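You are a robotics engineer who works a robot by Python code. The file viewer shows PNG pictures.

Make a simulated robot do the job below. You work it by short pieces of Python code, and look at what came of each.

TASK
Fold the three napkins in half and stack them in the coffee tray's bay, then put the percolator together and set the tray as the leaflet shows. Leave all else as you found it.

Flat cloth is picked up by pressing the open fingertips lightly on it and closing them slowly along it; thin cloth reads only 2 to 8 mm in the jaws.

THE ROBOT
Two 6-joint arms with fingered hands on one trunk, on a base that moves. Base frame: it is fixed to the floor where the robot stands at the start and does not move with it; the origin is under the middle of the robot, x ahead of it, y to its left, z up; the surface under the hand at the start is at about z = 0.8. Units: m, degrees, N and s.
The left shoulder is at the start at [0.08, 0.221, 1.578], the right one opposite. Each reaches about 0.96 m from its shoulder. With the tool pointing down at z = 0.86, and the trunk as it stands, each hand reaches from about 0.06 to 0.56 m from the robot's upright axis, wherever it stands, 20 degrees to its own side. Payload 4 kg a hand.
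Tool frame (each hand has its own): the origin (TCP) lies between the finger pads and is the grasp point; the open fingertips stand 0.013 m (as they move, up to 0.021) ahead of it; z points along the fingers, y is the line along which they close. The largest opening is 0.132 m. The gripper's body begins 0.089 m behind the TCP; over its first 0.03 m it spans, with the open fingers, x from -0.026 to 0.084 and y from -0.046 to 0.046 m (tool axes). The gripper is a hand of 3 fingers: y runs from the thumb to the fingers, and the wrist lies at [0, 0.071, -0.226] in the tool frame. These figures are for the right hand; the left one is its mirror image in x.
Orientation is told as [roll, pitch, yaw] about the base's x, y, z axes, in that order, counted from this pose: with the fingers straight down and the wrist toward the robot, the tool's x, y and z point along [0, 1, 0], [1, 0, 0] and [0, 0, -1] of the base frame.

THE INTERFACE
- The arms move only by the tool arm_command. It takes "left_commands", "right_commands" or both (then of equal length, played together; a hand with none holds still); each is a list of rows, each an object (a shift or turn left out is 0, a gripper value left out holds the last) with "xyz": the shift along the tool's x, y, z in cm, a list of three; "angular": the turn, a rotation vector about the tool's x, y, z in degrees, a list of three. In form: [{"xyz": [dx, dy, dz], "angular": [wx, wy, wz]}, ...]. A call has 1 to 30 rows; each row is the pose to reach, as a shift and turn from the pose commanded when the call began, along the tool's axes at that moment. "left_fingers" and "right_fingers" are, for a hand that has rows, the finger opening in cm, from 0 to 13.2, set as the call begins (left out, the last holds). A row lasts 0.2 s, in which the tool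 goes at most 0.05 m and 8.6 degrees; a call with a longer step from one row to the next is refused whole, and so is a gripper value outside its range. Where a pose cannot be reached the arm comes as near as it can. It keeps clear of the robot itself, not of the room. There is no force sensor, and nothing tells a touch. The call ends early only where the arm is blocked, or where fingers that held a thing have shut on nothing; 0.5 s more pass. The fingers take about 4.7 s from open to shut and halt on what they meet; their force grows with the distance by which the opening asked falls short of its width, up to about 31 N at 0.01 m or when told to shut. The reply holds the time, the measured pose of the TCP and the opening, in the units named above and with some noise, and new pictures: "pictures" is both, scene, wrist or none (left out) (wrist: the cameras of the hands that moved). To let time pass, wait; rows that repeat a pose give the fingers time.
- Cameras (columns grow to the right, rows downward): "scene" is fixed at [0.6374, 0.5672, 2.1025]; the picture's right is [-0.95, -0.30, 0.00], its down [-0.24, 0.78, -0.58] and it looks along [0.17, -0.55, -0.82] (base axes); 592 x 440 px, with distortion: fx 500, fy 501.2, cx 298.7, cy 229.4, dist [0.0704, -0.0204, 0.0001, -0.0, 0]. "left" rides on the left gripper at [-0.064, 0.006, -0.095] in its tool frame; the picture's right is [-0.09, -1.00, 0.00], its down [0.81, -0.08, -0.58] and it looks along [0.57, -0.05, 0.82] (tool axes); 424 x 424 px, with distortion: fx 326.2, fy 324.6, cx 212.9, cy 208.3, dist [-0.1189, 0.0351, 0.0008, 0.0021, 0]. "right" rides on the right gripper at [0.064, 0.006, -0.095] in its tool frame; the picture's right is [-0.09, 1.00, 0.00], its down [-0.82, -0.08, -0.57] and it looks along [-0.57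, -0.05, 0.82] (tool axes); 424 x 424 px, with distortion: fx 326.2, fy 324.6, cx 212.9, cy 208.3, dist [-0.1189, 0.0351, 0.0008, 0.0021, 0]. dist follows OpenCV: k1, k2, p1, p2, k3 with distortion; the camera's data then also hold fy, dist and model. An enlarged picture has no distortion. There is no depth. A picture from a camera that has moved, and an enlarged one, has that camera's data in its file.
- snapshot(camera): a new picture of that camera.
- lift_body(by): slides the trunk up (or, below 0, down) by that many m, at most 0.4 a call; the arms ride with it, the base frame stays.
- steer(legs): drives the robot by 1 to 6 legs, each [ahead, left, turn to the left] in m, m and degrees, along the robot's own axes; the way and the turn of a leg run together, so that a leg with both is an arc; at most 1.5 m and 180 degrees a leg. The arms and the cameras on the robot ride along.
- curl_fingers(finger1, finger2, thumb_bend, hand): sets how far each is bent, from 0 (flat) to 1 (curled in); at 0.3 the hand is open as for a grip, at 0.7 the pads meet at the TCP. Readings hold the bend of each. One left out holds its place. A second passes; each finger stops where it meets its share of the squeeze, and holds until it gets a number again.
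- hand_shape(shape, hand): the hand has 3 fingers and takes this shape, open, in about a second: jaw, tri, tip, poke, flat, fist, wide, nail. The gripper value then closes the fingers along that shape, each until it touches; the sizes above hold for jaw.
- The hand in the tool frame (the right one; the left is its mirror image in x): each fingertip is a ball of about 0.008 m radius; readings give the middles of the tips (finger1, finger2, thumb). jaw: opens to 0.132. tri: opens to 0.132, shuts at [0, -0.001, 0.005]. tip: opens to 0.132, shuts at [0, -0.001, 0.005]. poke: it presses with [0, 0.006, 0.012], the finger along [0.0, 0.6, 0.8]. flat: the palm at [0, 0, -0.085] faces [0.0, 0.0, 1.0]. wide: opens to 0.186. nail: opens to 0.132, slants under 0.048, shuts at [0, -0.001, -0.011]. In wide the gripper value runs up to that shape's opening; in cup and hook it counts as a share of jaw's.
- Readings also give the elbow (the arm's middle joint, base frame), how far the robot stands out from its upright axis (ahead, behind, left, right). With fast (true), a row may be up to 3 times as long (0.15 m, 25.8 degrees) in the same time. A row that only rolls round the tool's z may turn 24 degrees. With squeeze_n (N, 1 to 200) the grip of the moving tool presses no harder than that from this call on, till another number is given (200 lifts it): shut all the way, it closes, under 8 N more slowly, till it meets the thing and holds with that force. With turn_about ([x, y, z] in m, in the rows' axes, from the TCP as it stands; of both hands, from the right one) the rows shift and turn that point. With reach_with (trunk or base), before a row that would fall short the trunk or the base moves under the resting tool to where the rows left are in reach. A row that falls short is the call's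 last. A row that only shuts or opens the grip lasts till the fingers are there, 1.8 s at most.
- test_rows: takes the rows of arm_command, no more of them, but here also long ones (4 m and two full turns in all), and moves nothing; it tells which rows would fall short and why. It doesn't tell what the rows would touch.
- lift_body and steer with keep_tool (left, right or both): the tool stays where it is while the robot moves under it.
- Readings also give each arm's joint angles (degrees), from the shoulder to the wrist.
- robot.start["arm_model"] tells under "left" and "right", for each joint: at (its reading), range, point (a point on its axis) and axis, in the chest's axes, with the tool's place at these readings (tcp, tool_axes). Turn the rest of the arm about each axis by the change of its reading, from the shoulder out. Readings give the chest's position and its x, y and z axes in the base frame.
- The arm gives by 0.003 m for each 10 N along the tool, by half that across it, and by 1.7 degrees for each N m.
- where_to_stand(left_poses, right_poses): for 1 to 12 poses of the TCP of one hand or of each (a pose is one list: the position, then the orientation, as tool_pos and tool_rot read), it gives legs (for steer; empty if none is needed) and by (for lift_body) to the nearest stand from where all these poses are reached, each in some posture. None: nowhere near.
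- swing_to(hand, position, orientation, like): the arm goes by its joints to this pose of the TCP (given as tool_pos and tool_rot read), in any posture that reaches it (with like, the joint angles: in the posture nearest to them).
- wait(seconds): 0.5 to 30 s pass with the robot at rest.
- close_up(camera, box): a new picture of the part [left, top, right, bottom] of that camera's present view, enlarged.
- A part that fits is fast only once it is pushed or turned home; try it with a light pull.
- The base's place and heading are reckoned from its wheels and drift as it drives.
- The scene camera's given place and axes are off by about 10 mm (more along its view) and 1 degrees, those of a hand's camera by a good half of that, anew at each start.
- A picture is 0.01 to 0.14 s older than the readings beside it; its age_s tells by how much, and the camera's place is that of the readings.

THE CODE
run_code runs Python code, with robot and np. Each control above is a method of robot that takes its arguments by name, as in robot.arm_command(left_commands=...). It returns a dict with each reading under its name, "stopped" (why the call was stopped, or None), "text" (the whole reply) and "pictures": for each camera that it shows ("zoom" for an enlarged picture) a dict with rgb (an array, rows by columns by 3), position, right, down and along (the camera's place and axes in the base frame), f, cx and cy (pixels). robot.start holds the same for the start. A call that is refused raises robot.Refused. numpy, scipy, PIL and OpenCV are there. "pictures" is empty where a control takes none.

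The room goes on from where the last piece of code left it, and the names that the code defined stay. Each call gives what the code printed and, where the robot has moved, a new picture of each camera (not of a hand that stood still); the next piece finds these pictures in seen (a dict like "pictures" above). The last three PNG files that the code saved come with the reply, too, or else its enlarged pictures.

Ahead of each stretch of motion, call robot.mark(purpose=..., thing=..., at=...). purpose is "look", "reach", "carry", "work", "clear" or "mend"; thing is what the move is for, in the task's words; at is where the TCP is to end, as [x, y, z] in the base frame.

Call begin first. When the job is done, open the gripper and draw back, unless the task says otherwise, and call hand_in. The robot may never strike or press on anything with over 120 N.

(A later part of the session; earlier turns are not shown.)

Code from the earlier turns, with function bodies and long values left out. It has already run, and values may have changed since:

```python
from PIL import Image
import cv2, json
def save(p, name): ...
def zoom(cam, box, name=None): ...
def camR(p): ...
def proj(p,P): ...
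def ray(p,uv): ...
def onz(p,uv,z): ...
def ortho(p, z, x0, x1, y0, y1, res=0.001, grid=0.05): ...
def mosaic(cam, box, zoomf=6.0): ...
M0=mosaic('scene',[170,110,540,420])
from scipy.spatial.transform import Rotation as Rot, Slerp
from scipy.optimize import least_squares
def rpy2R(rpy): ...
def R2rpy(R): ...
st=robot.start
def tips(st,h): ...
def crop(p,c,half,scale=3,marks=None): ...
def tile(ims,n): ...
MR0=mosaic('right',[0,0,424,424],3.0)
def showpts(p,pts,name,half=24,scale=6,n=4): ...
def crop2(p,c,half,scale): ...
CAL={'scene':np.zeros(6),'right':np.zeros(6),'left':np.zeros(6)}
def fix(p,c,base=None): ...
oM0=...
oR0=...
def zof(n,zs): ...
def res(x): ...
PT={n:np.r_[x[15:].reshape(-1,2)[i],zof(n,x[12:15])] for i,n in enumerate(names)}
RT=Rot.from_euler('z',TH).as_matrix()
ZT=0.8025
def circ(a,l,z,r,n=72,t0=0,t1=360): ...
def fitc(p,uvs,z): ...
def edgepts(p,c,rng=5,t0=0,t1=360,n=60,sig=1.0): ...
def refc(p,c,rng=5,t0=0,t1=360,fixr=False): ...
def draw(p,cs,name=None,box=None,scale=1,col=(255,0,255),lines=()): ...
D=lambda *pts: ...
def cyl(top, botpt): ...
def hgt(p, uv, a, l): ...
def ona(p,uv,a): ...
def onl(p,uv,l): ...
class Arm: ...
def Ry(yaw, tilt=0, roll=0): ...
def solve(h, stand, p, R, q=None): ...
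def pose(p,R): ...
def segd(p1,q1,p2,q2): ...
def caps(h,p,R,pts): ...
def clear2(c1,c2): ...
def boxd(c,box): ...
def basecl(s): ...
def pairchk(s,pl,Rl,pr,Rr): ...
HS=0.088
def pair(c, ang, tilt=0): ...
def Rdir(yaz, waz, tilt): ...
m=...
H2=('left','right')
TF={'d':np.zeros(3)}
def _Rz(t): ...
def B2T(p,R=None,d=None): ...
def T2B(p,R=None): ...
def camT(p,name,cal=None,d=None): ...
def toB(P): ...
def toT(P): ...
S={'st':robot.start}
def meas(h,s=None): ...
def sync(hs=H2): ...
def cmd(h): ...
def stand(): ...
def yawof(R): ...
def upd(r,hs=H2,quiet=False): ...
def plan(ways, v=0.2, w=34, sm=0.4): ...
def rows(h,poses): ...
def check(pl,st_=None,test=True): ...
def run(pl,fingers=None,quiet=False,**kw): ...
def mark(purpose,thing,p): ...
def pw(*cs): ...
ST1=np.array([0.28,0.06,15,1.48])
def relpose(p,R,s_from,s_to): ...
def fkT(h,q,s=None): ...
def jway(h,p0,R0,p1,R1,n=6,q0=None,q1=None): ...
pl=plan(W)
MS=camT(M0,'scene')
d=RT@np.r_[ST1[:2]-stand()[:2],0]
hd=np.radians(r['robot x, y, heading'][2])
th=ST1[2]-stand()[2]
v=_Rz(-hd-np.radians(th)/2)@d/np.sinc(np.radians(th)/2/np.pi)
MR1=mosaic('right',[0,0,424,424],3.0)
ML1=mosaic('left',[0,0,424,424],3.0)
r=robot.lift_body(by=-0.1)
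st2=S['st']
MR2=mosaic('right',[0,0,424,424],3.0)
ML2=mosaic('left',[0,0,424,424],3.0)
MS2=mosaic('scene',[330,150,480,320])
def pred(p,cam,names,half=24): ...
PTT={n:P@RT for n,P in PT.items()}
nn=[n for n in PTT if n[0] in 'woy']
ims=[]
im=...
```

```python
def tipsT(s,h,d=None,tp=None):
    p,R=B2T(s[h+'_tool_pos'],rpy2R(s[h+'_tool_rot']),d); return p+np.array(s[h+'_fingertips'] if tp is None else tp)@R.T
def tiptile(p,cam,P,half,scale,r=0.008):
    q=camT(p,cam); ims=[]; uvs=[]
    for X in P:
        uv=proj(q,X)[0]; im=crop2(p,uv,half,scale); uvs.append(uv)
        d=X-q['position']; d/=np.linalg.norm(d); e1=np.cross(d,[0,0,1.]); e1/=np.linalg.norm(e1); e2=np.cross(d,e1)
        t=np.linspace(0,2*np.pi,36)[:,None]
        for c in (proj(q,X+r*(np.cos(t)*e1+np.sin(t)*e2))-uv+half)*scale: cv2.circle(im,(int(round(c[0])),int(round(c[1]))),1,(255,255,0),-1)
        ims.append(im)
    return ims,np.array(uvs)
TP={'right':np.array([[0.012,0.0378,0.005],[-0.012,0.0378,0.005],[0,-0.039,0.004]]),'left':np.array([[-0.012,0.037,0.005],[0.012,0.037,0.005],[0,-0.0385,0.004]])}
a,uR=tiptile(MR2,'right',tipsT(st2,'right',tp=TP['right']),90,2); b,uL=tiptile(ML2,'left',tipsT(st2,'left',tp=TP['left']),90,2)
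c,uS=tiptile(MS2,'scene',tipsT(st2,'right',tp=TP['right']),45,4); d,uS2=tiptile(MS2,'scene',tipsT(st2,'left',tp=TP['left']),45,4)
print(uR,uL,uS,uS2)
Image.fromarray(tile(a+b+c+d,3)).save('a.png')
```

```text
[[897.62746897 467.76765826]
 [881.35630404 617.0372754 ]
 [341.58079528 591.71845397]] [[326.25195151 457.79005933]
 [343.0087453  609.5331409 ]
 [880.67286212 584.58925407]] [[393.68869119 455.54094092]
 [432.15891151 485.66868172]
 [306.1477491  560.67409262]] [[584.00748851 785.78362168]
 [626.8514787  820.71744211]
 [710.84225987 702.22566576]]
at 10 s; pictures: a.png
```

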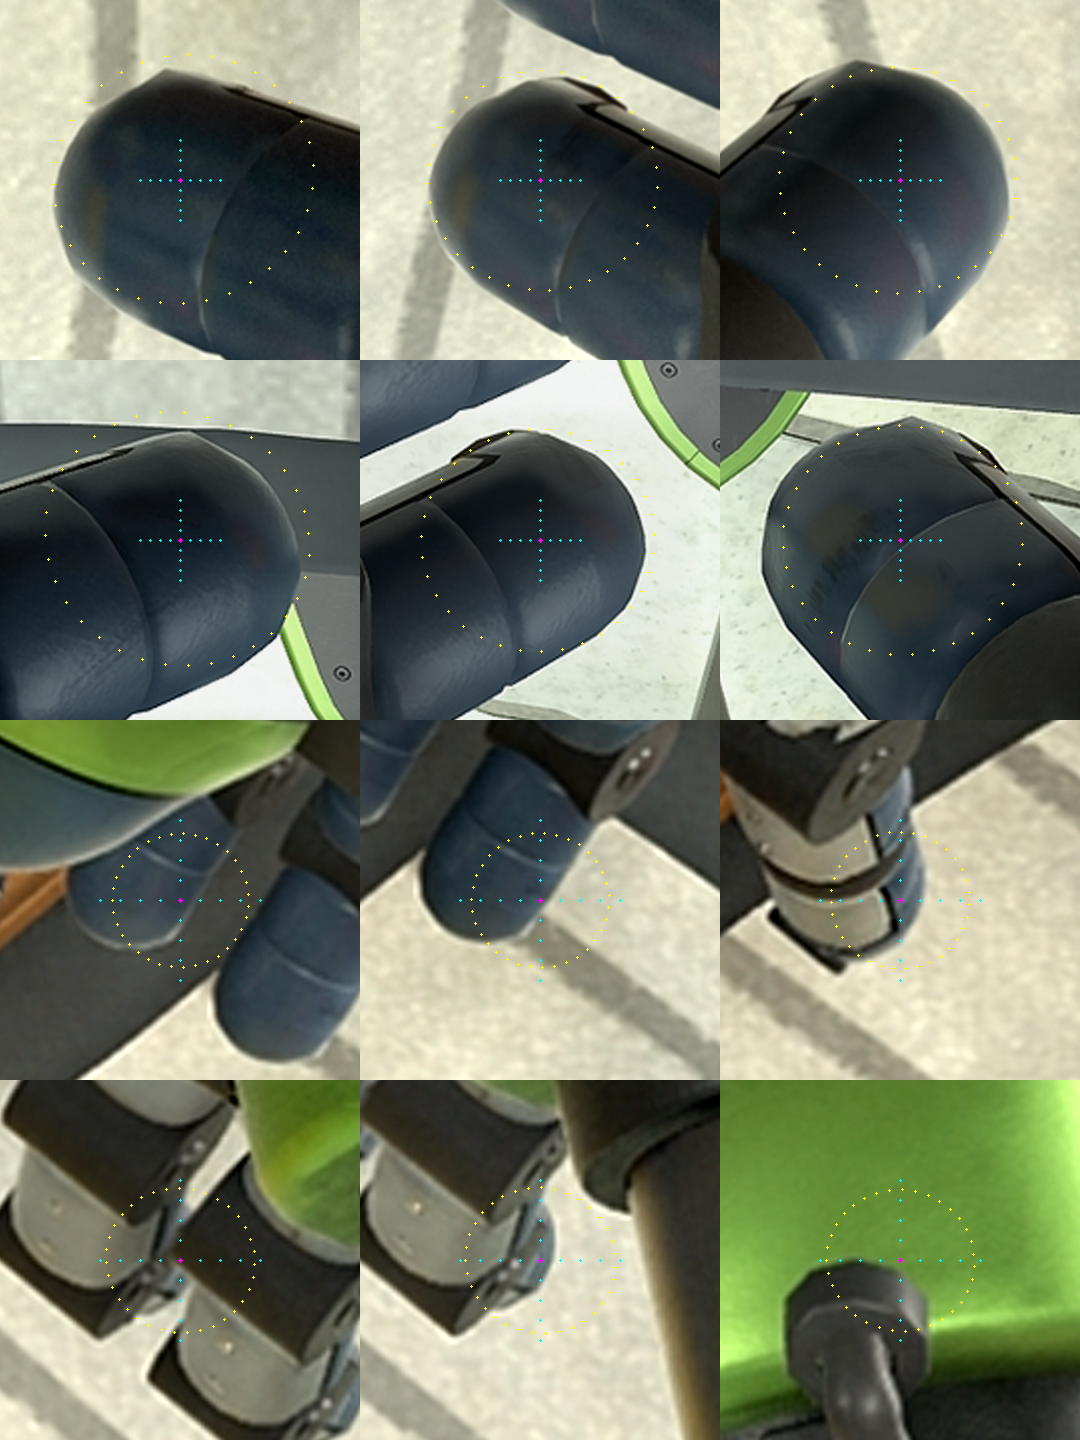

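```python
def off(p,c,d):
    pr=pred(p,c,nn); return {n:(pr[n][0]+v[0],pr[n][1]+v[1]) for n,v in d.items()}
OBS=[('scene',0,M0,oM0,1.0),('right',0,MR0,oR0,1.5),
 ('right',1,MR1,off(MR1,'right',{'oFL':(8.3,21.7),'wFL':(9,23),'wFR':(9,21),'wNL':(8.7,10),'yFR':(9.7,21.7),'yNR':(6,12)}),1.5),
 ('left',1,ML1,off(ML1,'left',{'oNL':(-2.3,16),'wNL':(12.3,13.7),'wNR':(-1.3,15),'yNR':(10,13.7)}),1.5),
 ('right',1,MR2,off(MR2,'right',{'wFL':(11.3,31.7),'wNL':(9,11.3),'wNR':(5.3,17.3),'yNR':(6.7,13.3)}),1.8),
 ('left',1,ML2,off(ML2,'left',{'oNL':(-7,21.3),'wNL':(20,16.3),'wNR':(-5,19.3)}),1.8)]
# fingertip observations: cam, stand, picture, state, hand, tip in tool, uv, sigma
TOBS=[('scene',0,M0,st,'right',[0.012,0.074,0.005],(1294.5,601.5),2.5),('scene',0,M0,st,'right',[0,-0.075,0.004],(1611,660),2.5),('scene',0,M0,st,'left',[0.012,0.074,0.005],(938,1755),4),('scene',0,M0,st,'left',[-0.012,0.074,0.005],(955,1692),5)]
for i,dd in enumerate([(1,6),(3,2),(-3,-2)]): TOBS.append(('right',1,MR2,st2,'right',TP['right'][i],uR[i]+dd,4))
for i,dd in enumerate([(-5,6),(-5,1),(-9,-1)]): TOBS.append(('left',1,ML2,st2,'left',TP['left'][i],uL[i]+dd,4))
for i,dd in enumerate([(-11.5,-5),(-12.5,-6.5),(-13,-2)]): TOBS.append(('scene',1,MS2,st2,'right',TP['right'][i],uS[i]+dd,2.5))
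TOBS.append(('scene',1,MS2,st2,'left',TP['left'][1],uS2[1]+(-15,-5),4))
DS={0:np.zeros(3),1:np.zeros(3)}
ZS=np.array([0.8025,0.8363,0.8212,0.002])
def zof(n,zs):
    if n[0] in 'woy': return zs[0]+zs[3]
    if n.startswith('tab') or n=='bayNLb': return zs[0]
    if n.startswith('bay'): return zs[1]
    if n.startswith('tray'): return zs[2]
    return None
def BA(verbose=True):
    global ZS,ZT
    names=sorted({n for o in OBS for n in o[3]}); ns=max(DS); cams=['scene','right','left']
    def unpack(x):
        C={c:x[6*i:6*i+6] for i,c in enumerate(cams)}; zs=x[18:22]; Dd={0:np.zeros(3)}
        for j in range(ns): Dd[j+1]=x[22+3*j:25+3*j]
        X=x[22+3*ns:].reshape(-1,3); return C,zs,Dd,dict(zip(names,X))
    def res(x):
        C,zs,Dd,P=unpack(x); r=[]
        for c,sd,p,ob,sg in OBS:
            q=camT(p,c,C[c],Dd[sd]); r+=list(((proj(q,[P[n] for n in ob])-np.array(list(ob.values())))/sg).ravel())
        for c,sd,p,s_,h,tp,uv,sg in TOBS:
            r+=list((proj(camT(p,c,C[c],Dd[sd]),tipsT(s_,h,Dd[sd],[tp]))[0]-uv)/sg)
        for n in names:
            z=zof(n,zs)
            if z is not None: r.append((P[n][2]-z)/0.0005)
        r+=list(C['scene']/[.01,.01,.015,.015,.015,.015])
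        for c in H2: r+=list(C[c]/[.004,.004,.004,.008,.008,.008])
        u=lambda v:v/np.linalg.norm(v)
        r.append(u(P['tabNL']-P['tabNR'])@u(P['tabFR']-P['tabNR'])/0.003); r.append(u(P['bayNL']-P['bayNR'])@u(P['bayFR']-P['bayNR'])/0.004)
        r+=list((P['bayNL']-P['bayNR']-P['bayFL']+P['bayFR'])[:2]/0.0007); r.append((zs[0]-0.8)/0.01); r.append((zs[3]-0.002)/0.001)
        for j in range(ns): r+=list(Dd[j+1]/[0.03,0.03,0.05])
        return np.array(r)
    x0=np.r_[np.concatenate([CAL[c] for c in cams]),ZS,np.concatenate([DS[j+1] for j in range(ns)]),np.concatenate([PTT[n] for n in names])]
    s=least_squares(res,x0,x_scale=0.01,loss='soft_l1'); C,zs,Dd,P=unpack(s.x); sd=np.sqrt(np.diag(np.linalg.inv(s.jac.T@s.jac)))
    CAL.update({c:C[c].copy() for c in C}); DS.update(Dd); PTT.update(P); ZS=zs.copy(); ZT=zs[0]; TF['d']=DS[ns].copy()
    if verbose:
        print('cost',round(s.cost,1),'max res',np.abs(s.fun).max().round(1),'n',len(s.fun)); print('z',zs.round(4),sd[18:22].round(4))
        for c in C: print(c,C[c].round(4))
        for j in range(ns): print('stand',j+1,Dd[j+1].round(4),sd[22+3*j:25+3*j].round(4))
    return s
s=BA()
for n in sorted(PTT): print(n,PTT[n].round(4),end='; ')
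MS=camT(M0,'scene'); print(); print([meas(h)[0].round(4) for h in H2])
```

```text
cost 14.0 max res 1.6 n 166
z [0.8029 0.8346 0.8202 0.0028] [0.0016 0.0013 0.0023 0.0013]
scene [-0.0004  0.0043  0.0152  0.0052 -0.      0.0066]
right [ 0.0002 -0.0004  0.0003 -0.0049  0.001   0.0059]
left [ 0.0011 -0.0007 -0.0019  0.007   0.0007  0.0047]
stand 1 [ 0.0055  0.003  -0.0001] [0.0008 0.0009 0.0023]
bayFL [1.0582 0.0794 0.8346]; bayFR [ 1.0586 -0.0919  0.8346]; bayNL [0.7504 0.0792 0.8345]; bayNLb [0.7501 0.0789 0.8029]; bayNR [ 0.7508 -0.0921  0.8346]; oFL [ 0.7325 -0.0939  0.8056]; oFR [ 0.729  -0.3444  0.8055]; oNL [ 0.4808 -0.0886  0.8057]; oNR [ 0.477  -0.3392  0.8056]; tabFR [ 1.1616 -0.3635  0.8027]; tabNL [0.4657 0.4956 0.8029]; tabNR [ 0.4664 -0.365   0.8029]; trayFR [ 1.0591 -0.3611  0.8202]; trayNR [ 0.7517 -0.3626  0.8202]; wFL [0.7324 0.1864 0.806 ]; wFR [ 0.7284 -0.0621  0.8055]; wNL [0.4809 0.1934 0.8049]; wNR [ 0.4767 -0.056   0.8058]; yFL [0.7319 0.4679 0.8056]; yFR [0.7284 0.2185 0.8058]; yNR [0.4764 0.2256 0.8058]; 
[array([0.5167, 0.0686, 0.9196]), array([0.6928, 0.0676, 0.9195])]
at 10 s; pictures: none, as the robot has not moved
```

```python
def pair(c,ang,tilt=0,eq=-0.8):
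    u=np.array([np.cos(np.radians(ang)),np.sin(np.radians(ang)),0]); c=np.array(c,float)
    return c-HS*u,Ry(ang+90,tilt+eq),c+HS*u,Ry(ang-90,-tilt+eq)
cW=np.array([0.608,0.062])
pl=plan(pw(([*cW,0.828],-0.8,0,0.15),([*cW,0.8165],-0.8,0,0.025))); check(pl)
mark('reach','white napkin',pl['right'][-1][0])
r=run(pl); print(r['left_bend'],r['right_bend'])
```

```text
left rows 8 joint margin 29@0 ik 0.0000 shelf 0.354 dq 5 q [-52. -15. 101.  34. -64. 117.]
right rows 8 joint margin 31@0 ik 0.0000 shelf 0.190 dq 4 q [ -9. -11.  97.  37. -72. 107.]
arms clear 0.040@0
every row is in reach
left fingertips at the last pose, as now bent (base frame): [[0.506, -0.175, 0.811], [0.486, -0.163, 0.811], [0.458, -0.235, 0.811]]
right fingertips at the last pose, as now bent (base frame): [[0.621, -0.329, 0.812], [0.601, -0.316, 0.812], [0.65, -0.256, 0.812]]
left t=12.3 [0.5197 0.0634 0.8159] yaw 89.4 err mm [-0.3  0.2 -0.6] deg [ 0.1  0.2 -0.2] w 0.0589 tips [[-0.0123, 0.037, 0.0047], [0.0119, 0.0368, 0.0051], [-0.0001, -0.0387, 0.0034]]
right t=12.3 [0.6965 0.061  0.8162] yaw -90.5 err mm [ 0.5  0.2 -0.3] deg [ 0.2  0.1 -0.3] w 0.0599 tips [[0.0114, 0.0377, 0.0049], [-0.0126, 0.038, 0.0056], [-0.0002, -0.0391, 0.0046]]
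[0.52, 0.52, 0.52] [0.52, 0.52, 0.52]
at 12 s; pictures: scene, right, left
```

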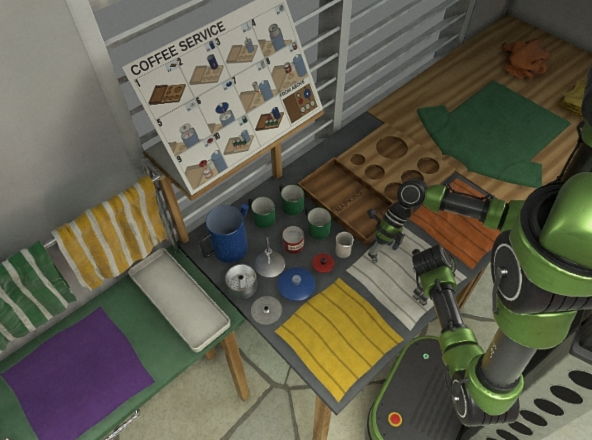

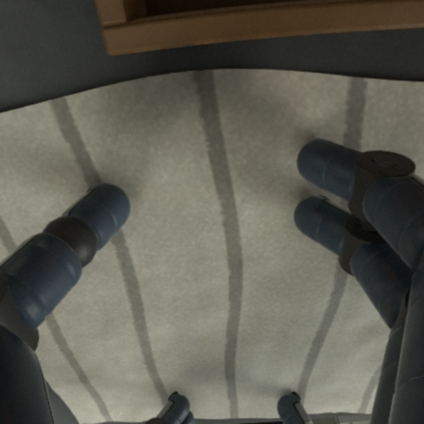

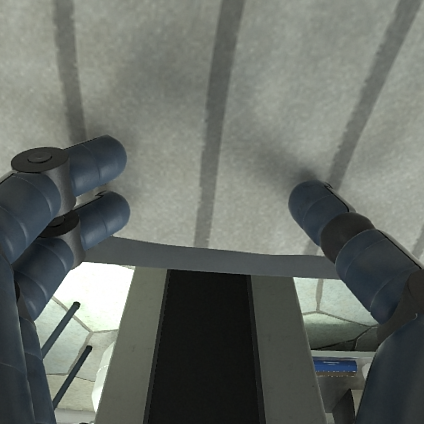

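```python
st3=S['st']
MR3=mosaic('right',[0,0,424,424],3.0); ML3=mosaic('left',[0,0,424,424],3.0)
zoom('right',[150,340,320,424],'a.png')
def orth_gray(p,z,box,res=0.0005):
    g=ortho(p,z,*box,res=res,grid=0).astype(np.float32).mean(2)
    return g-cv2.GaussianBlur(g,(0,0),12)
def ncc(a,b): a=a-a.mean(); b=b-b.mean(); return (a*b).sum()/np.sqrt((a*a).sum()*(b*b).sum())
for nm,pa,pb,box in (('right',camT(MR3,'right'),camT(MR2,'right'),(0.715,0.73,0.0,0.11)),('left',camT(ML3,'left'),camT(ML2,'left'),(0.54,0.575,0.005,0.12))):
    print(nm,[(round(z,4),round(float(ncc(orth_gray(pa,z,box),orth_gray(pb,z,box))),3)) for z in np.arange(0.799,0.809,0.001)])
Image.fromarray(np.hstack([cv2.resize(m['rgb'],(800,800)) for m in (MR3,ML3)])).save('b.png')
```

```text
right [(np.float64(0.799), 0.718), (np.float64(0.8), 0.736), (np.float64(0.801), 0.744), (np.float64(0.802), 0.743), (np.float64(0.803), 0.73), (np.float64(0.804), 0.71), (np.float64(0.805), 0.684), (np.float64(0.806), 0.658), (np.float64(0.807), 0.627), (np.float64(0.808), 0.592), (np.float64(0.809), 0.556)]
left [(np.float64(0.799), 0.551), (np.float64(0.8), 0.59), (np.float64(0.801), 0.619), (np.float64(0.802), 0.638), (np.float64(0.803), 0.646), (np.float64(0.804), 0.642), (np.float64(0.805), 0.632), (np.float64(0.806), 0.614), (np.float64(0.807), 0.591), (np.float64(0.808), 0.568), (np.float64(0.809), 0.54)]
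at 12 s; pictures: a.png, b.png
```

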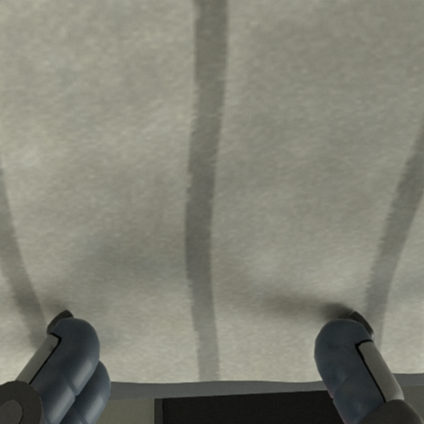

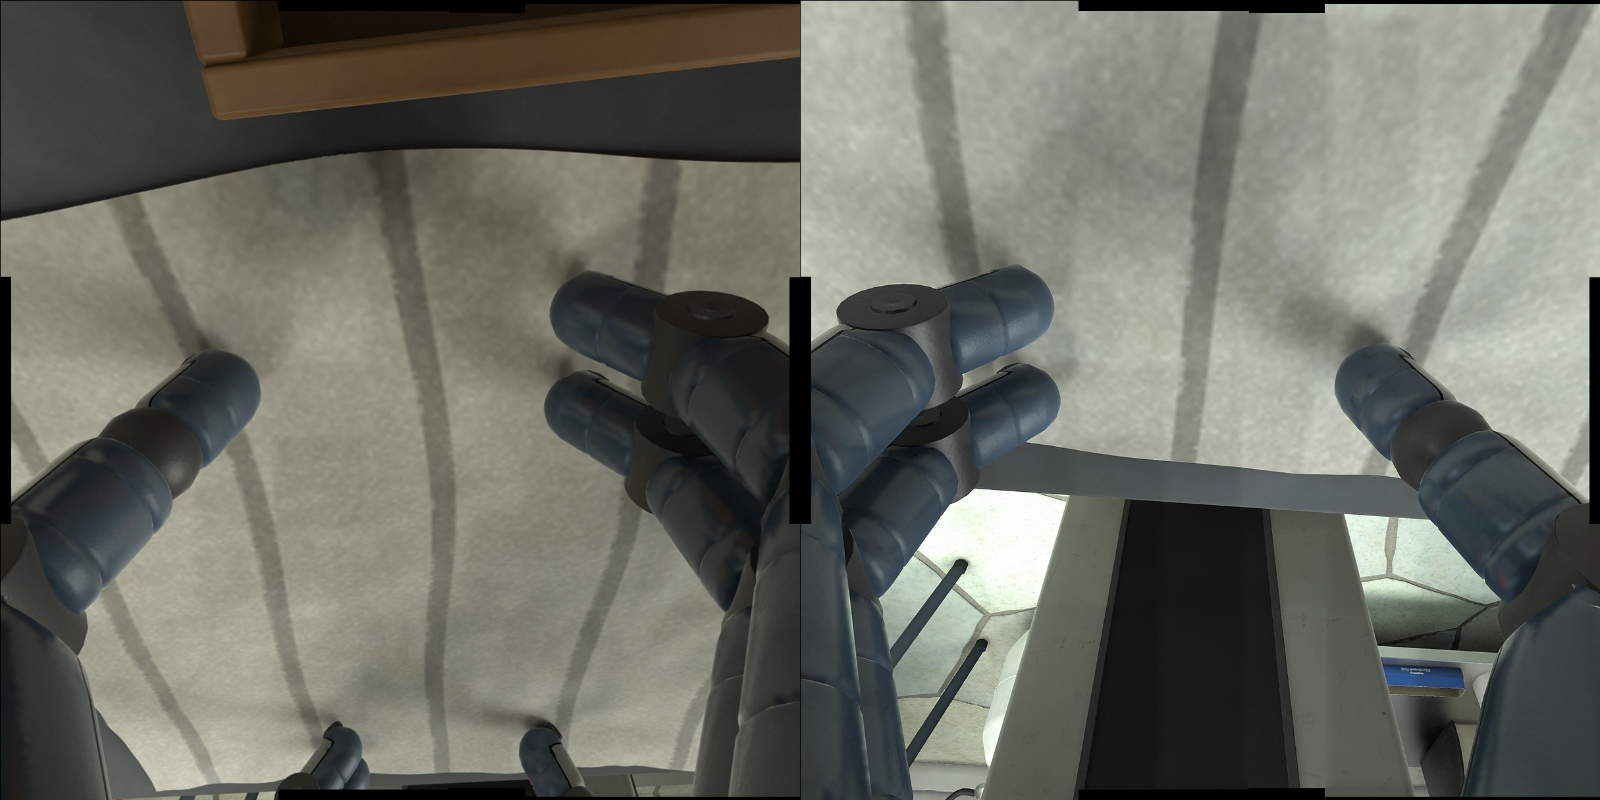

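```python
pl=plan(pw(([*cW,0.8133],-0.8,0,0.02)),sm=0.2)
r=run(pl); print(r['left_bend'],r['right_bend'])
```

```text
left t=13.1 [0.5197 0.0627 0.8146] yaw 89.4 err mm [-0.3 -0.5  1.3] deg [ 0.4  0.1 -0.2] w 0.0587 tips [[-0.0123, 0.037, 0.0047], [0.0119, 0.0368, 0.0051], [0.0007, -0.038, 0.004]]
right t=13.1 [0.6961 0.0611 0.8144] yaw -90.5 err mm [0.1 0.3 1.1] deg [ 0.3  0.2 -0.3] w 0.0599 tips [[0.0114, 0.0377, 0.0049], [-0.0126, 0.038, 0.0056], [-0.0002, -0.0391, 0.0046]]
[0.52, 0.52, 0.52] [0.52, 0.52, 0.52]
at 13 s; pictures: scene
```

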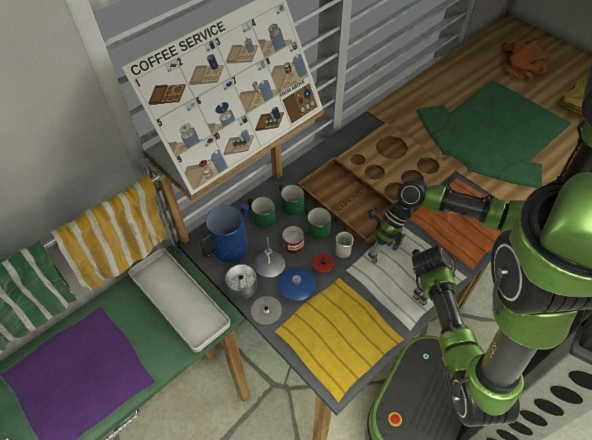

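```python
def hold(hs,n): return {h:[cmd(h)]*n for h in hs}
mark('work','white napkin',cmd('right')[0])
r=run(hold(H2,3),fingers=0.0); print(r['left_bend'],r['right_bend'])
```

```text
left t=17.1 [0.5202 0.063  0.8142] yaw 89.4 err mm [ 0.2 -0.3  0.9] deg [ 0.2  0.1 -0.2] w 0.0123 tips [[-0.0118, -0.0035, 0.0038], [0.0114, 0.0011, -0.0003], [-0.0006, -0.0153, -0.0003]]
right t=17.1 [0.6961 0.0609 0.8135] yaw -91.0 err mm [0.1 0.1 0.2] deg [-0.   0.1  0.2] w 0.0069 tips [[0.0122, 0.0075, 0.0016], [-0.0125, 0.0075, 0.0039], [-0.0003, -0.0034, 0.0]]
[0.75, 0.74, 0.62] [0.71, 0.71, 0.78]
at 17 s; pictures: scene, right, left
```

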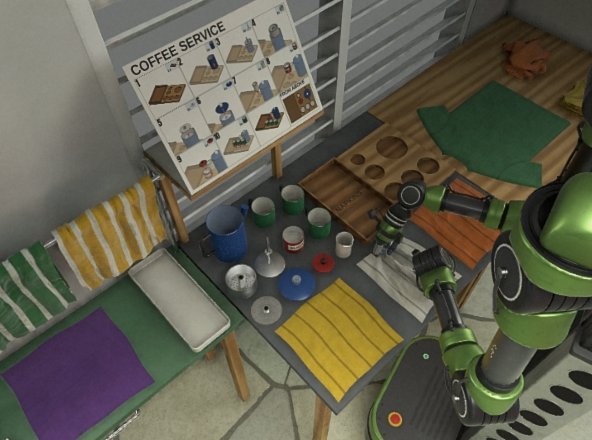

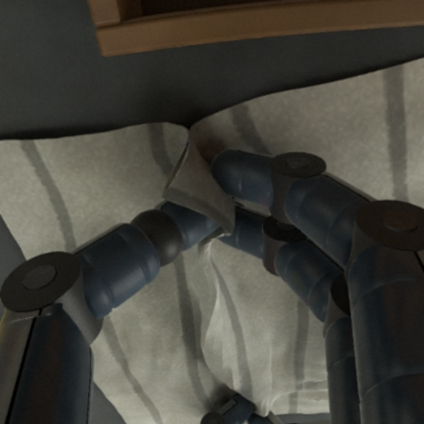

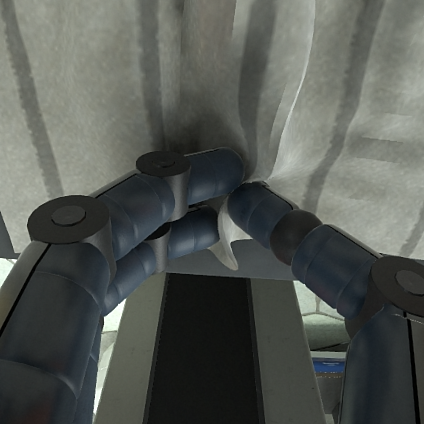

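```python
zoom('scene',[345,220,475,330],'a.png')
a=zoom('right',[110,80,330,300]); b=zoom('left',[130,90,350,310])
Image.fromarray(np.hstack([cv2.resize(m['rgb'],(636,636),interpolation=cv2.INTER_CUBIC) for m in (a,b)])).save('b.png')
```

```text
at 17 s; pictures: a.png, b.png
```

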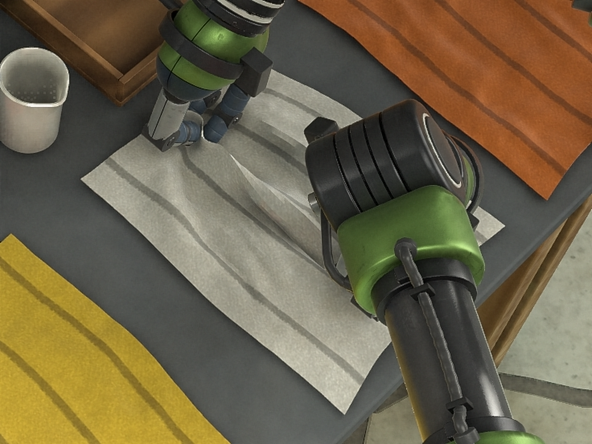

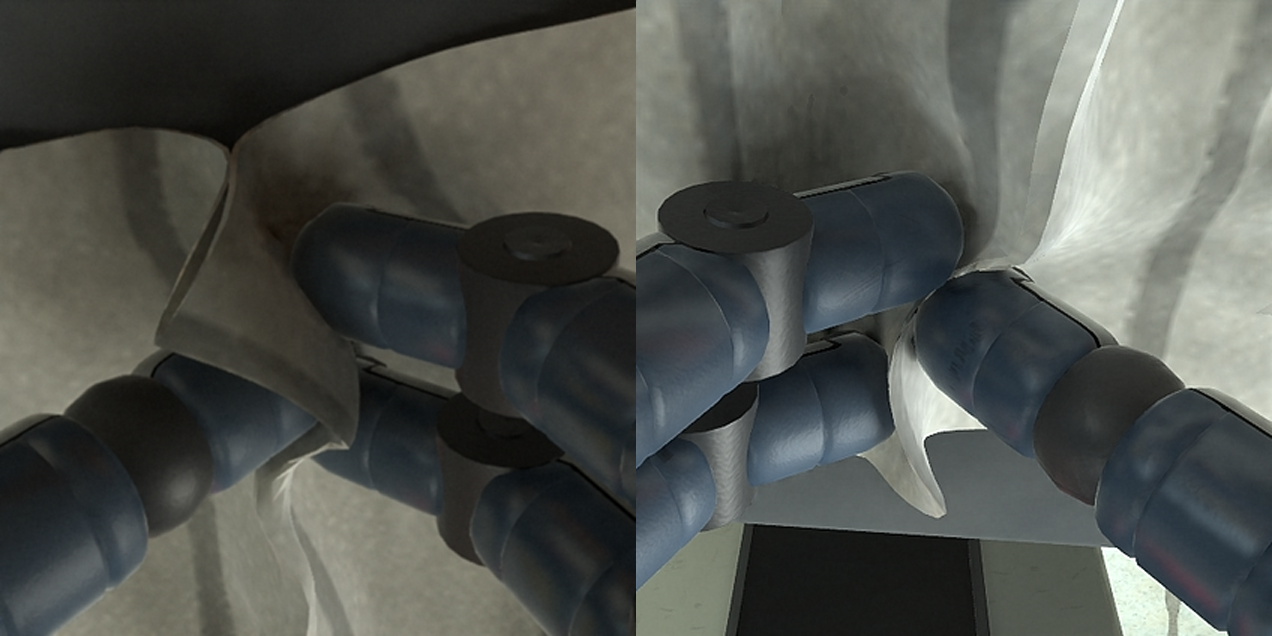

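```python
pl=plan(pw(([*cW,0.85],-0.8,0,0.06),([cW[0]+0.01,cW[1],0.955],-0.5,0,0.12))); check(pl)
mark('work','white napkin',pl['right'][-1][0])
r=run(pl)
zoom('scene',[345,190,475,320],'a.png')
```

```text
left rows 10 joint margin 24@9 ik 0.0000 shelf 0.339 dq 3 q [-51. -14. 123.  31. -85. 130.]
right rows 10 joint margin 24@9 ik 0.0000 shelf 0.176 dq 3 q [ -8.  -9. 118.  36. -91. 120.]
arms clear 0.032@9
every row is in reach
left fingertips at the last pose, as now bent (base frame): [[0.495, -0.215, 0.951], [0.476, -0.199, 0.954], [0.478, -0.219, 0.954]]
right fingertips at the last pose, as now bent (base frame): [[0.645, -0.307, 0.953], [0.625, -0.294, 0.951], [0.64, -0.292, 0.955]]
left t=19.6 [0.5301 0.0629 0.9542] yaw 89.4 err mm [ 0.1  0.1 -0.8] deg [0.1 0.2 0.1] w 0.0118 tips [[-0.0118, -0.0035, 0.0038], [0.0114, 0.0011, -0.0003], [-0.0006, -0.0153, -0.0003]]
right t=19.6 [0.7061 0.0614 0.9542] yaw -90.5 err mm [ 0.1  0.1 -0.8] deg [0.1 0.2 0. ] w 0.0067 tips [[0.0122, 0.0075, 0.0016], [-0.0125, 0.0075, 0.0039], [-0.0003, -0.0034, 0.0]]
at 20 s; pictures: scene, right, left, a.png
```

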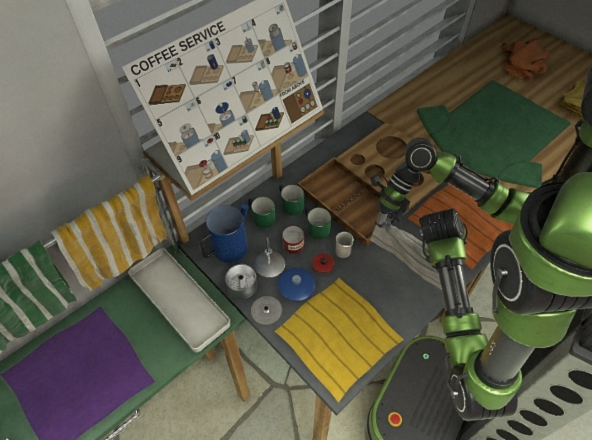

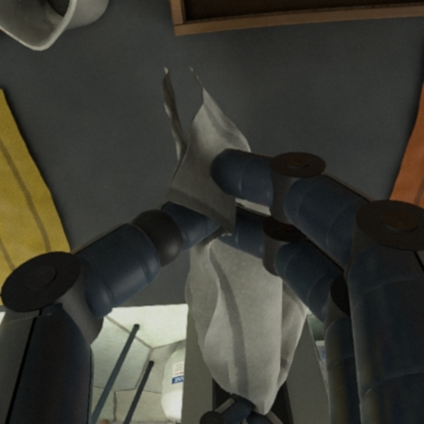

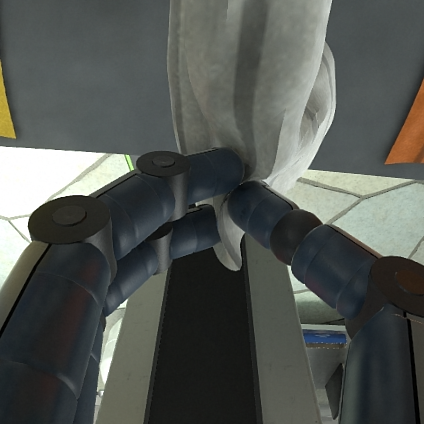

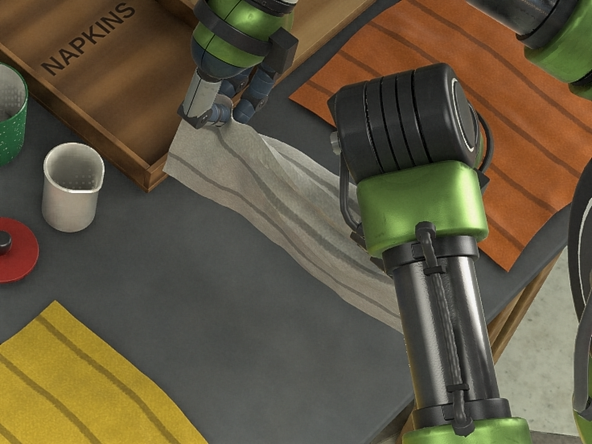

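```python
def tri(obs):
    A=np.zeros((3,3)); b=np.zeros(3); L=[]
    for p,uv in obs:
        d=ray(p,uv)[0]; Pm=np.eye(3)-np.outer(d,d); A+=Pm; b+=Pm@p['position']; L.append((Pm,p['position']))
    X=np.linalg.solve(A,b); return X.round(4),[round(float(np.linalg.norm(Pm@(X-o))*1000),1) for Pm,o in L]
def Z(cam,box,name=None): return camT(zoom(cam,box,name),cam)
zs=Z('scene',[365,205,463,279],'a.png'); zr=Z('right',[130,40,300,210],'b.png')
zl=Z('left',[130,0,400,270],'c.png')
```

```text
at 21 s; pictures: a.png, b.png, c.png
```

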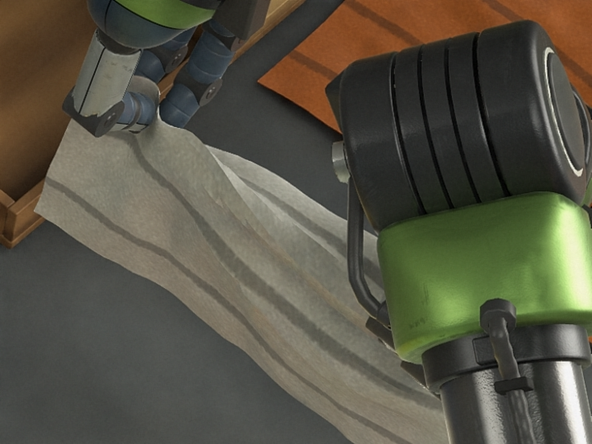

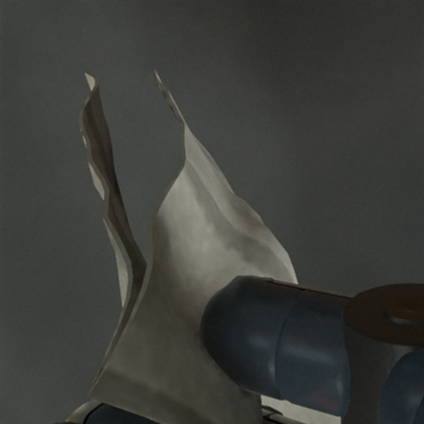

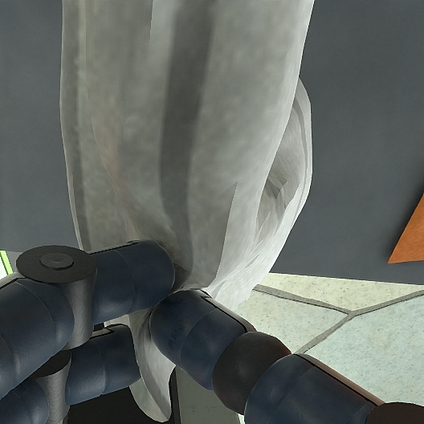

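```python
print(tri([(zs,(35,211)),(zr,(86,73))]))
print(onz(zr,(155,68),0.85))
Image.fromarray(np.hstack([crop(M0,(990,305),50,6),crop(M0,(1180,795),50,6)])).save('a.png')
for v in (283,291,318,322,326): print(v,hgt(MS,(987,v),1.0526,-0.086))
for uv in [(100,268),(200,320),(300,403)]: print(onl(zs,uv,0.08))
```

```text
(array([0.7363, 0.085 , 0.859 ]), [0.3, 0.3])
[[0.73452062 0.07011592 0.85      ]]
283 [ 1.0528 -0.0859  0.8421]
291 [ 1.0525 -0.0861  0.8357]
318 [ 1.0514 -0.087   0.8135]
322 [ 1.0513 -0.0872  0.8102]
326 [ 1.0511 -0.0873  0.8069]
[0.6957 0.08   0.8482]
[0.6364 0.08   0.8702]
[0.5751 0.08   0.8694]
at 21 s; pictures: a.png
```

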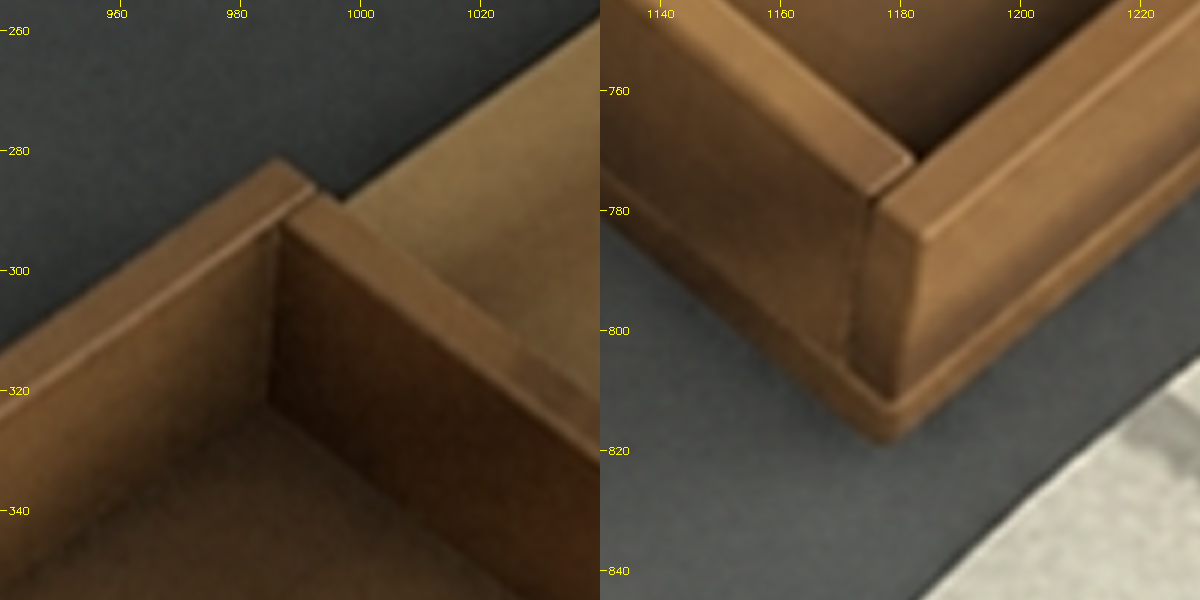

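```python
def in_tool(p,uv,h,x):
    P,R=meas(h); o=R.T@(p['position']-P); d=R.T@ray(p,uv)[0]; return (o+d*(x-o[0])/d[0]).round(4)
pr=camT(robot.snapshot(camera='right')['pictures']['right'],'right')
print('finger joints',in_tool(pr,(297,163),'right',0.021),in_tool(pr,(405,215),'right',0.022),'thumb',in_tool(pr,(152,236),'right',0.0),in_tool(pr,(42,278),'right',0.011))
aB=0.9035
pl=plan(pw(([0.70,0.055,0.962],0,0,0.15),([aB,0.047,0.955],0,0,0.15),([aB,0.045,0.915],0,0,0.06),([aB,0.012,0.878],0,0,0.05))); check(pl)
pl2=plan(pw(([aB,-0.04,0.83],0,0,0.25))); check(pl2)
```

```text
finger joints [ 0.021   0.0254 -0.0135] [ 0.022   0.0422 -0.0414] thumb [ 0.     -0.0192 -0.0155] [ 0.011  -0.0399 -0.0425]
left rows 20 joint margin 25@5 ik 0.0000 shelf 0.055 dq 7 q [-38.  30.  54.  38. -71. 105.]
right rows 20 joint margin 20@3 ik 0.0000 shelf 0.014 dq 8 q [  8.  36.  45.  40. -78.  90.]
arms clear 0.009@6
every row is in reach
left fingertips at the last pose, as now bent (base frame): [[0.719, -0.399, 0.875], [0.7, -0.384, 0.878], [0.702, -0.404, 0.877]]
right fingertips at the last pose, as now bent (base frame): [[0.87, -0.491, 0.876], [0.849, -0.478, 0.874], [0.865, -0.475, 0.878]]
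left rows 9 joint margin 19@8 ik 0.0000 shelf 0.102 dq 19 q [-43.  44.  21.  44. -54.  94.]
right rows 9 joint margin 23@1 ik 0.0000 shelf 0.090 dq 17 q [ 13.  41.  26.  42. -71.  77.]
arms clear 0.014@3
every row is in reach
left fingertips at the last pose, as now bent (base frame): [[0.693, -0.445, 0.827], [0.674, -0.429, 0.83], [0.677, -0.449, 0.829]]
right fingertips at the last pose, as now bent (base frame): [[0.844, -0.536, 0.828], [0.824, -0.523, 0.826], [0.839, -0.52, 0.83]]
at 21 s; pictures: scene
```

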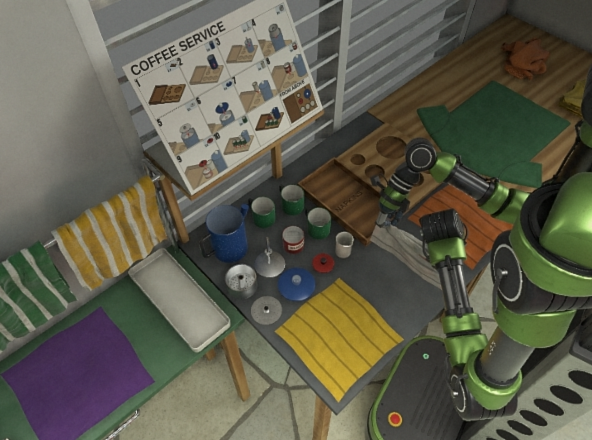

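```python
mark('carry','white napkin',[aB+HS,-0.04,0.83])
r=run(pl); print(stand())
zs=Z('scene',[295,150,405,245],'a.png')
```

```text
left t=26.0 [0.8159 0.012  0.8778] yaw 89.8 err mm [ 0.4  0.  -0.2] deg [0.1 0.2 0.2] w 0.0118 tips [[-0.0118, -0.0035, 0.0038], [0.0114, 0.0011, -0.0003], [-0.0006, -0.0153, -0.0003]]
right t=26.0 [0.992  0.0115 0.8781] yaw -90.0 err mm [ 0.5 -0.5  0.1] deg [0.2 0.1 0. ] w 0.0067 tips [[0.0122, 0.0075, 0.0016], [-0.0125, 0.0075, 0.0039], [-0.0003, -0.0034, 0.0]]
[ 0.28137199  0.06257712 14.87100029  1.4779    ]
at 26 s; pictures: scene, right, left, a.png
```

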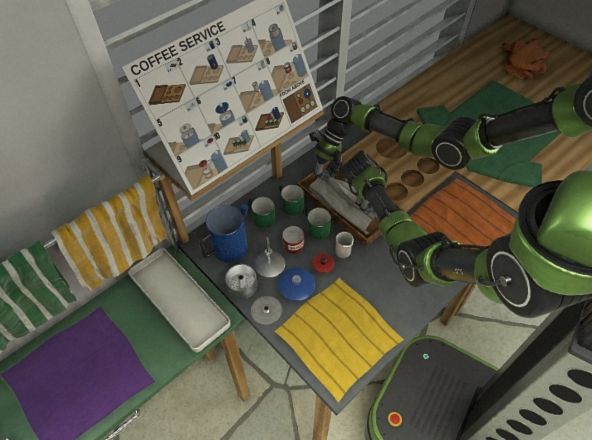

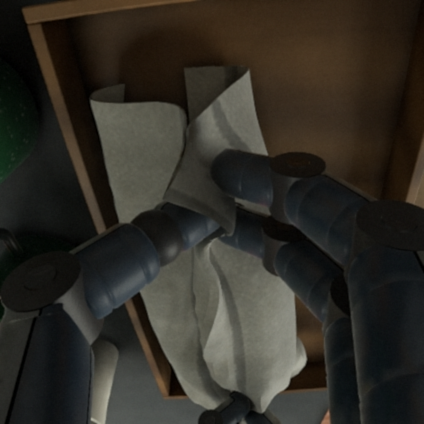

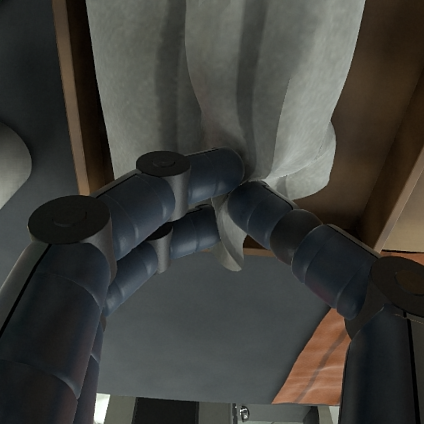

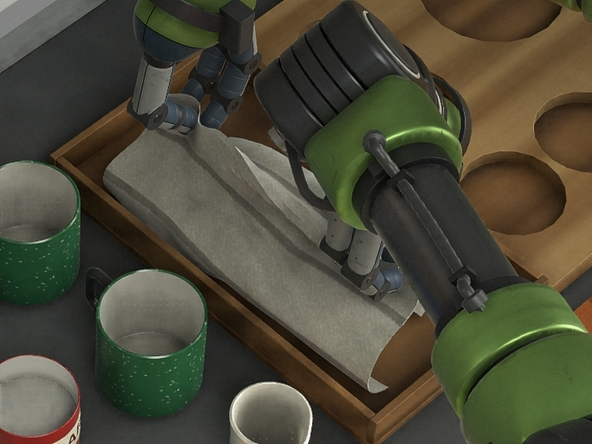

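```python
MR4=mosaic('right',[0,0,424,424],3.0); ML4=mosaic('left',[0,0,424,424],3.0)
def gam(im,g=0.7): return (255*(im/255.)**g).astype(np.uint8)
Image.fromarray(gam(np.hstack([cv2.resize(m['rgb'],(900,900)) for m in (MR4,ML4)]))).save('b.png')
pr=camT(seen['right'],'right'); pl_=camT(seen['left'],'left')
print(onz(pr,[(125,85),(185,68),(248,68),(305,365)],0.809).round(3)); print(onz(zs,[(388,388),(370,391)],0.809).round(3))
```

```text
[[ 1.021  0.052  0.809]
 [ 1.026  0.021  0.809]
 [ 1.023 -0.009  0.809]
 [ 0.748 -0.057  0.809]]
[[0.774 0.037 0.809]
 [0.78  0.048 0.809]]
at 26 s; pictures: b.png
```

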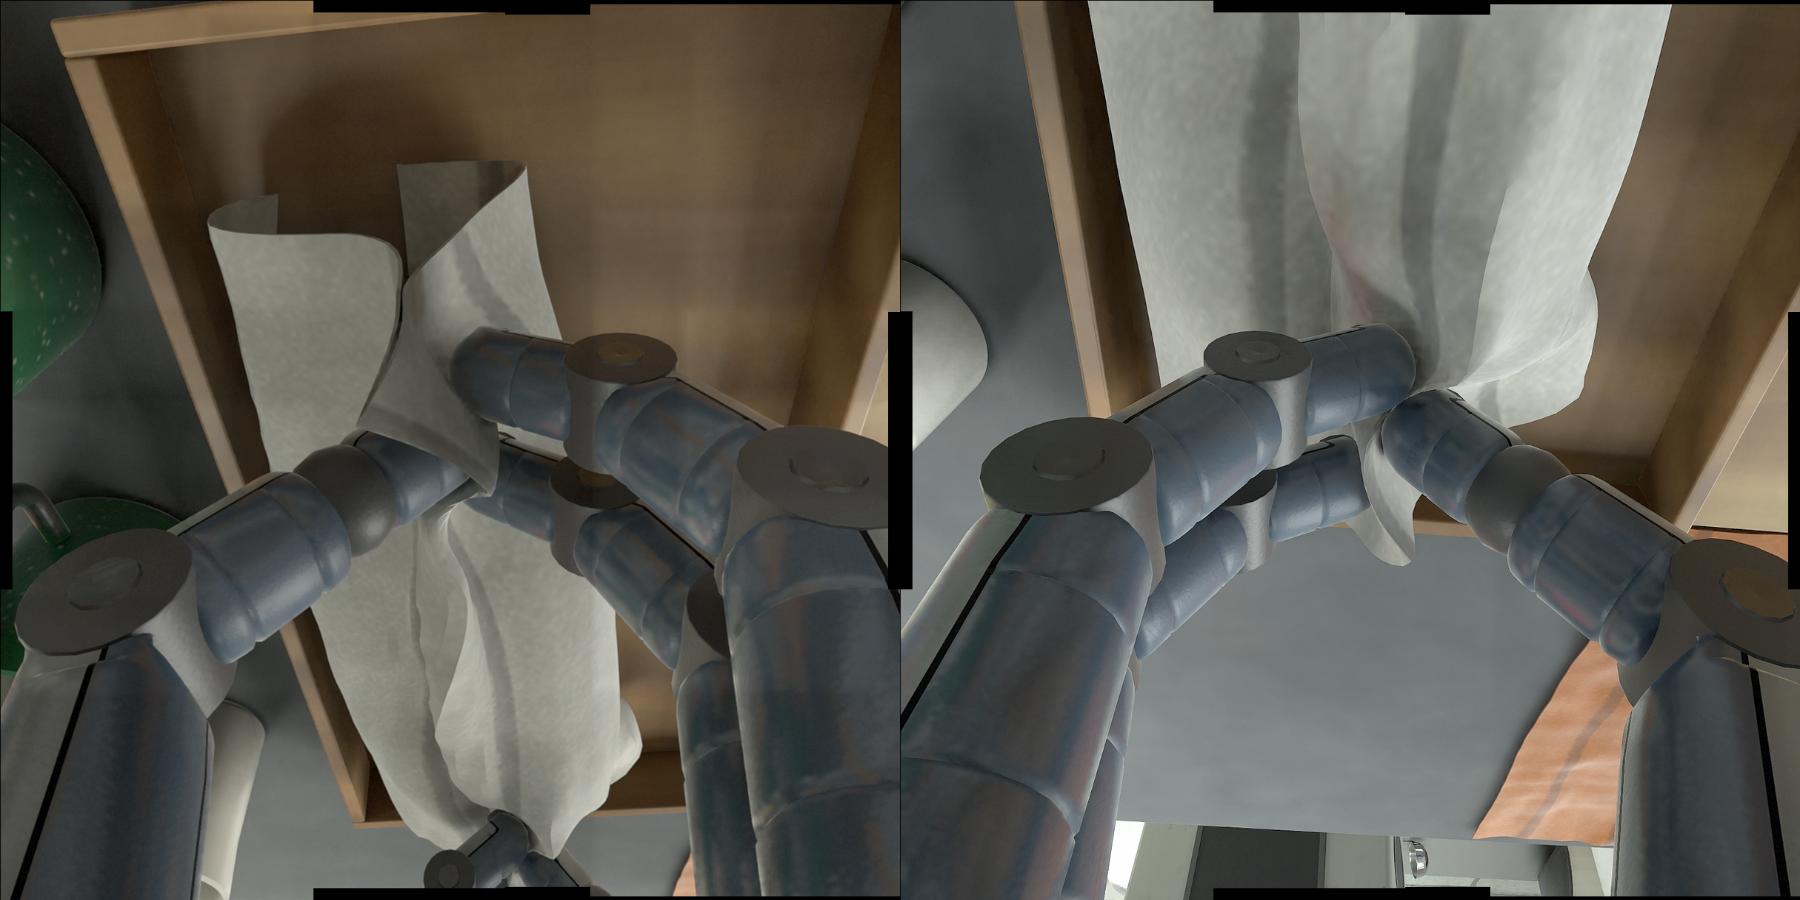

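```python
def arcin(dz=0.0):
    return [([aB,-0.128,0.928],0,0,0.08),([aB,-0.065,0.905],0,0,0.07),([aB,-0.028,0.88],0,0,0.06),([aB,-0.008,0.856+dz/2],0,0,0.05)]
pl=plan(pw(([aB,-0.03,0.91],0,0,0.12),([aB,-0.085,0.95],0,0,0.12),([aB,-0.13,0.95],0,0,0.1),*arcin())); check(pl)
```

```text
left rows 23 joint margin 37@9 ik 0.0000 shelf 0.063 dq 5 q [-40.  33.  46.  39. -66. 103.]
right rows 23 joint margin 17@7 ik 0.0000 shelf 0.069 dq 4 q [ 10.  36.  40.  40. -76.  85.]
arms clear -0.024@7
every row is in reach
left fingertips at the last pose, as now bent (base frame): [[0.709, -0.417, 0.853], [0.69, -0.401, 0.856], [0.692, -0.421, 0.855]]
right fingertips at the last pose, as now bent (base frame): [[0.86, -0.508, 0.854], [0.839, -0.495, 0.852], [0.855, -0.492, 0.856]]
at 26 s; pictures: scene
```

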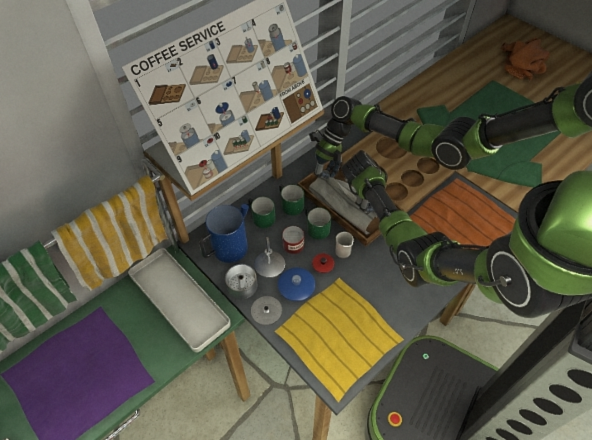

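```python
def pw(*cs):
    # (centre, angle, (left tilt, right tilt) or 0[, speed])
    L=[];R_=[]
    for c in cs:
        a,Ra,b,Rb=pair(c[0],c[1],0); t=c[2] if isinstance(c[2],tuple) else (0,0)
        rx=lambda d:Rot.from_euler('x',d,degrees=True).as_matrix()
        L.append((a,Ra@rx(t[0]))+tuple(c[3:])); R_.append((b,Rb@rx(t[1]))+tuple(c[3:]))
    return {'left':L,'right':R_}
def arcin(dz=0.0):
    return [([aB,-0.128,0.928],0,(10,2),0.08),([aB,-0.065,0.905],0,(8,0),0.07),([aB,-0.028,0.88],0,(5,0),0.06),([aB,-0.008,0.856+dz/2],0,(3,0),0.05)]
pl=plan(pw(([aB,-0.03,0.91],0,(4,0),0.12),([aB,-0.085,0.95],0,(9,2),0.12),([aB,-0.13,0.95],0,(10,2),0.1),*arcin())); check(pl)
mark('mend','white napkin',[aB+HS,0.03,0.83])
r=run(pl)
zs=Z('scene',[295,150,405,245],'a.png')
def both(name='b.png',size=800,hs=('right','left'),zf=2.0):
    ms=[mosaic(h,[0,0,424,424],zf) for h in hs]
    Image.fromarray(gam(np.hstack([cv2.resize(m['rgb'],(size,size)) for m in ms]))).save(name); return ms
both();
```

```text
left rows 23 joint margin 43@1 ik 0.0000 shelf 0.061 dq 4 q [-39.  32.  47.  42. -66. 101.]
right rows 23 joint margin 17@7 ik 0.0000 shelf 0.069 dq 4 q [ 10.  36.  40.  40. -76.  85.]
arms clear -0.002@7
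every row is in reach
left fingertips at the last pose, as now bent (base frame): [[0.709, -0.417, 0.853], [0.69, -0.401, 0.856], [0.692, -0.421, 0.856]]
right fingertips at the last pose, as now bent (base frame): [[0.86, -0.508, 0.854], [0.839, -0.495, 0.852], [0.855, -0.492, 0.856]]
left t=31.2 [ 0.8155 -0.0076  0.8554] yaw 89.9 err mm [ 0.   0.4 -0.6] deg [0.3 0.1 0.1] w 0.0118 tips [[-0.0118, -0.0035, 0.0038], [0.0119, -0.0002, 0.0003], [-0.0006, -0.0153, -0.0003]]
right t=31.2 [ 0.992  -0.0082  0.856 ] yaw -90.1 err mm [ 0.5 -0.2  0. ] deg [0.3 0.1 0.1] w 0.0066 tips [[0.0122, 0.0075, 0.0016], [-0.0125, 0.0075, 0.0039], [-0.0003, -0.0034, 0.0]]
at 31 s; pictures: scene, right, left, a.png, b.png
```

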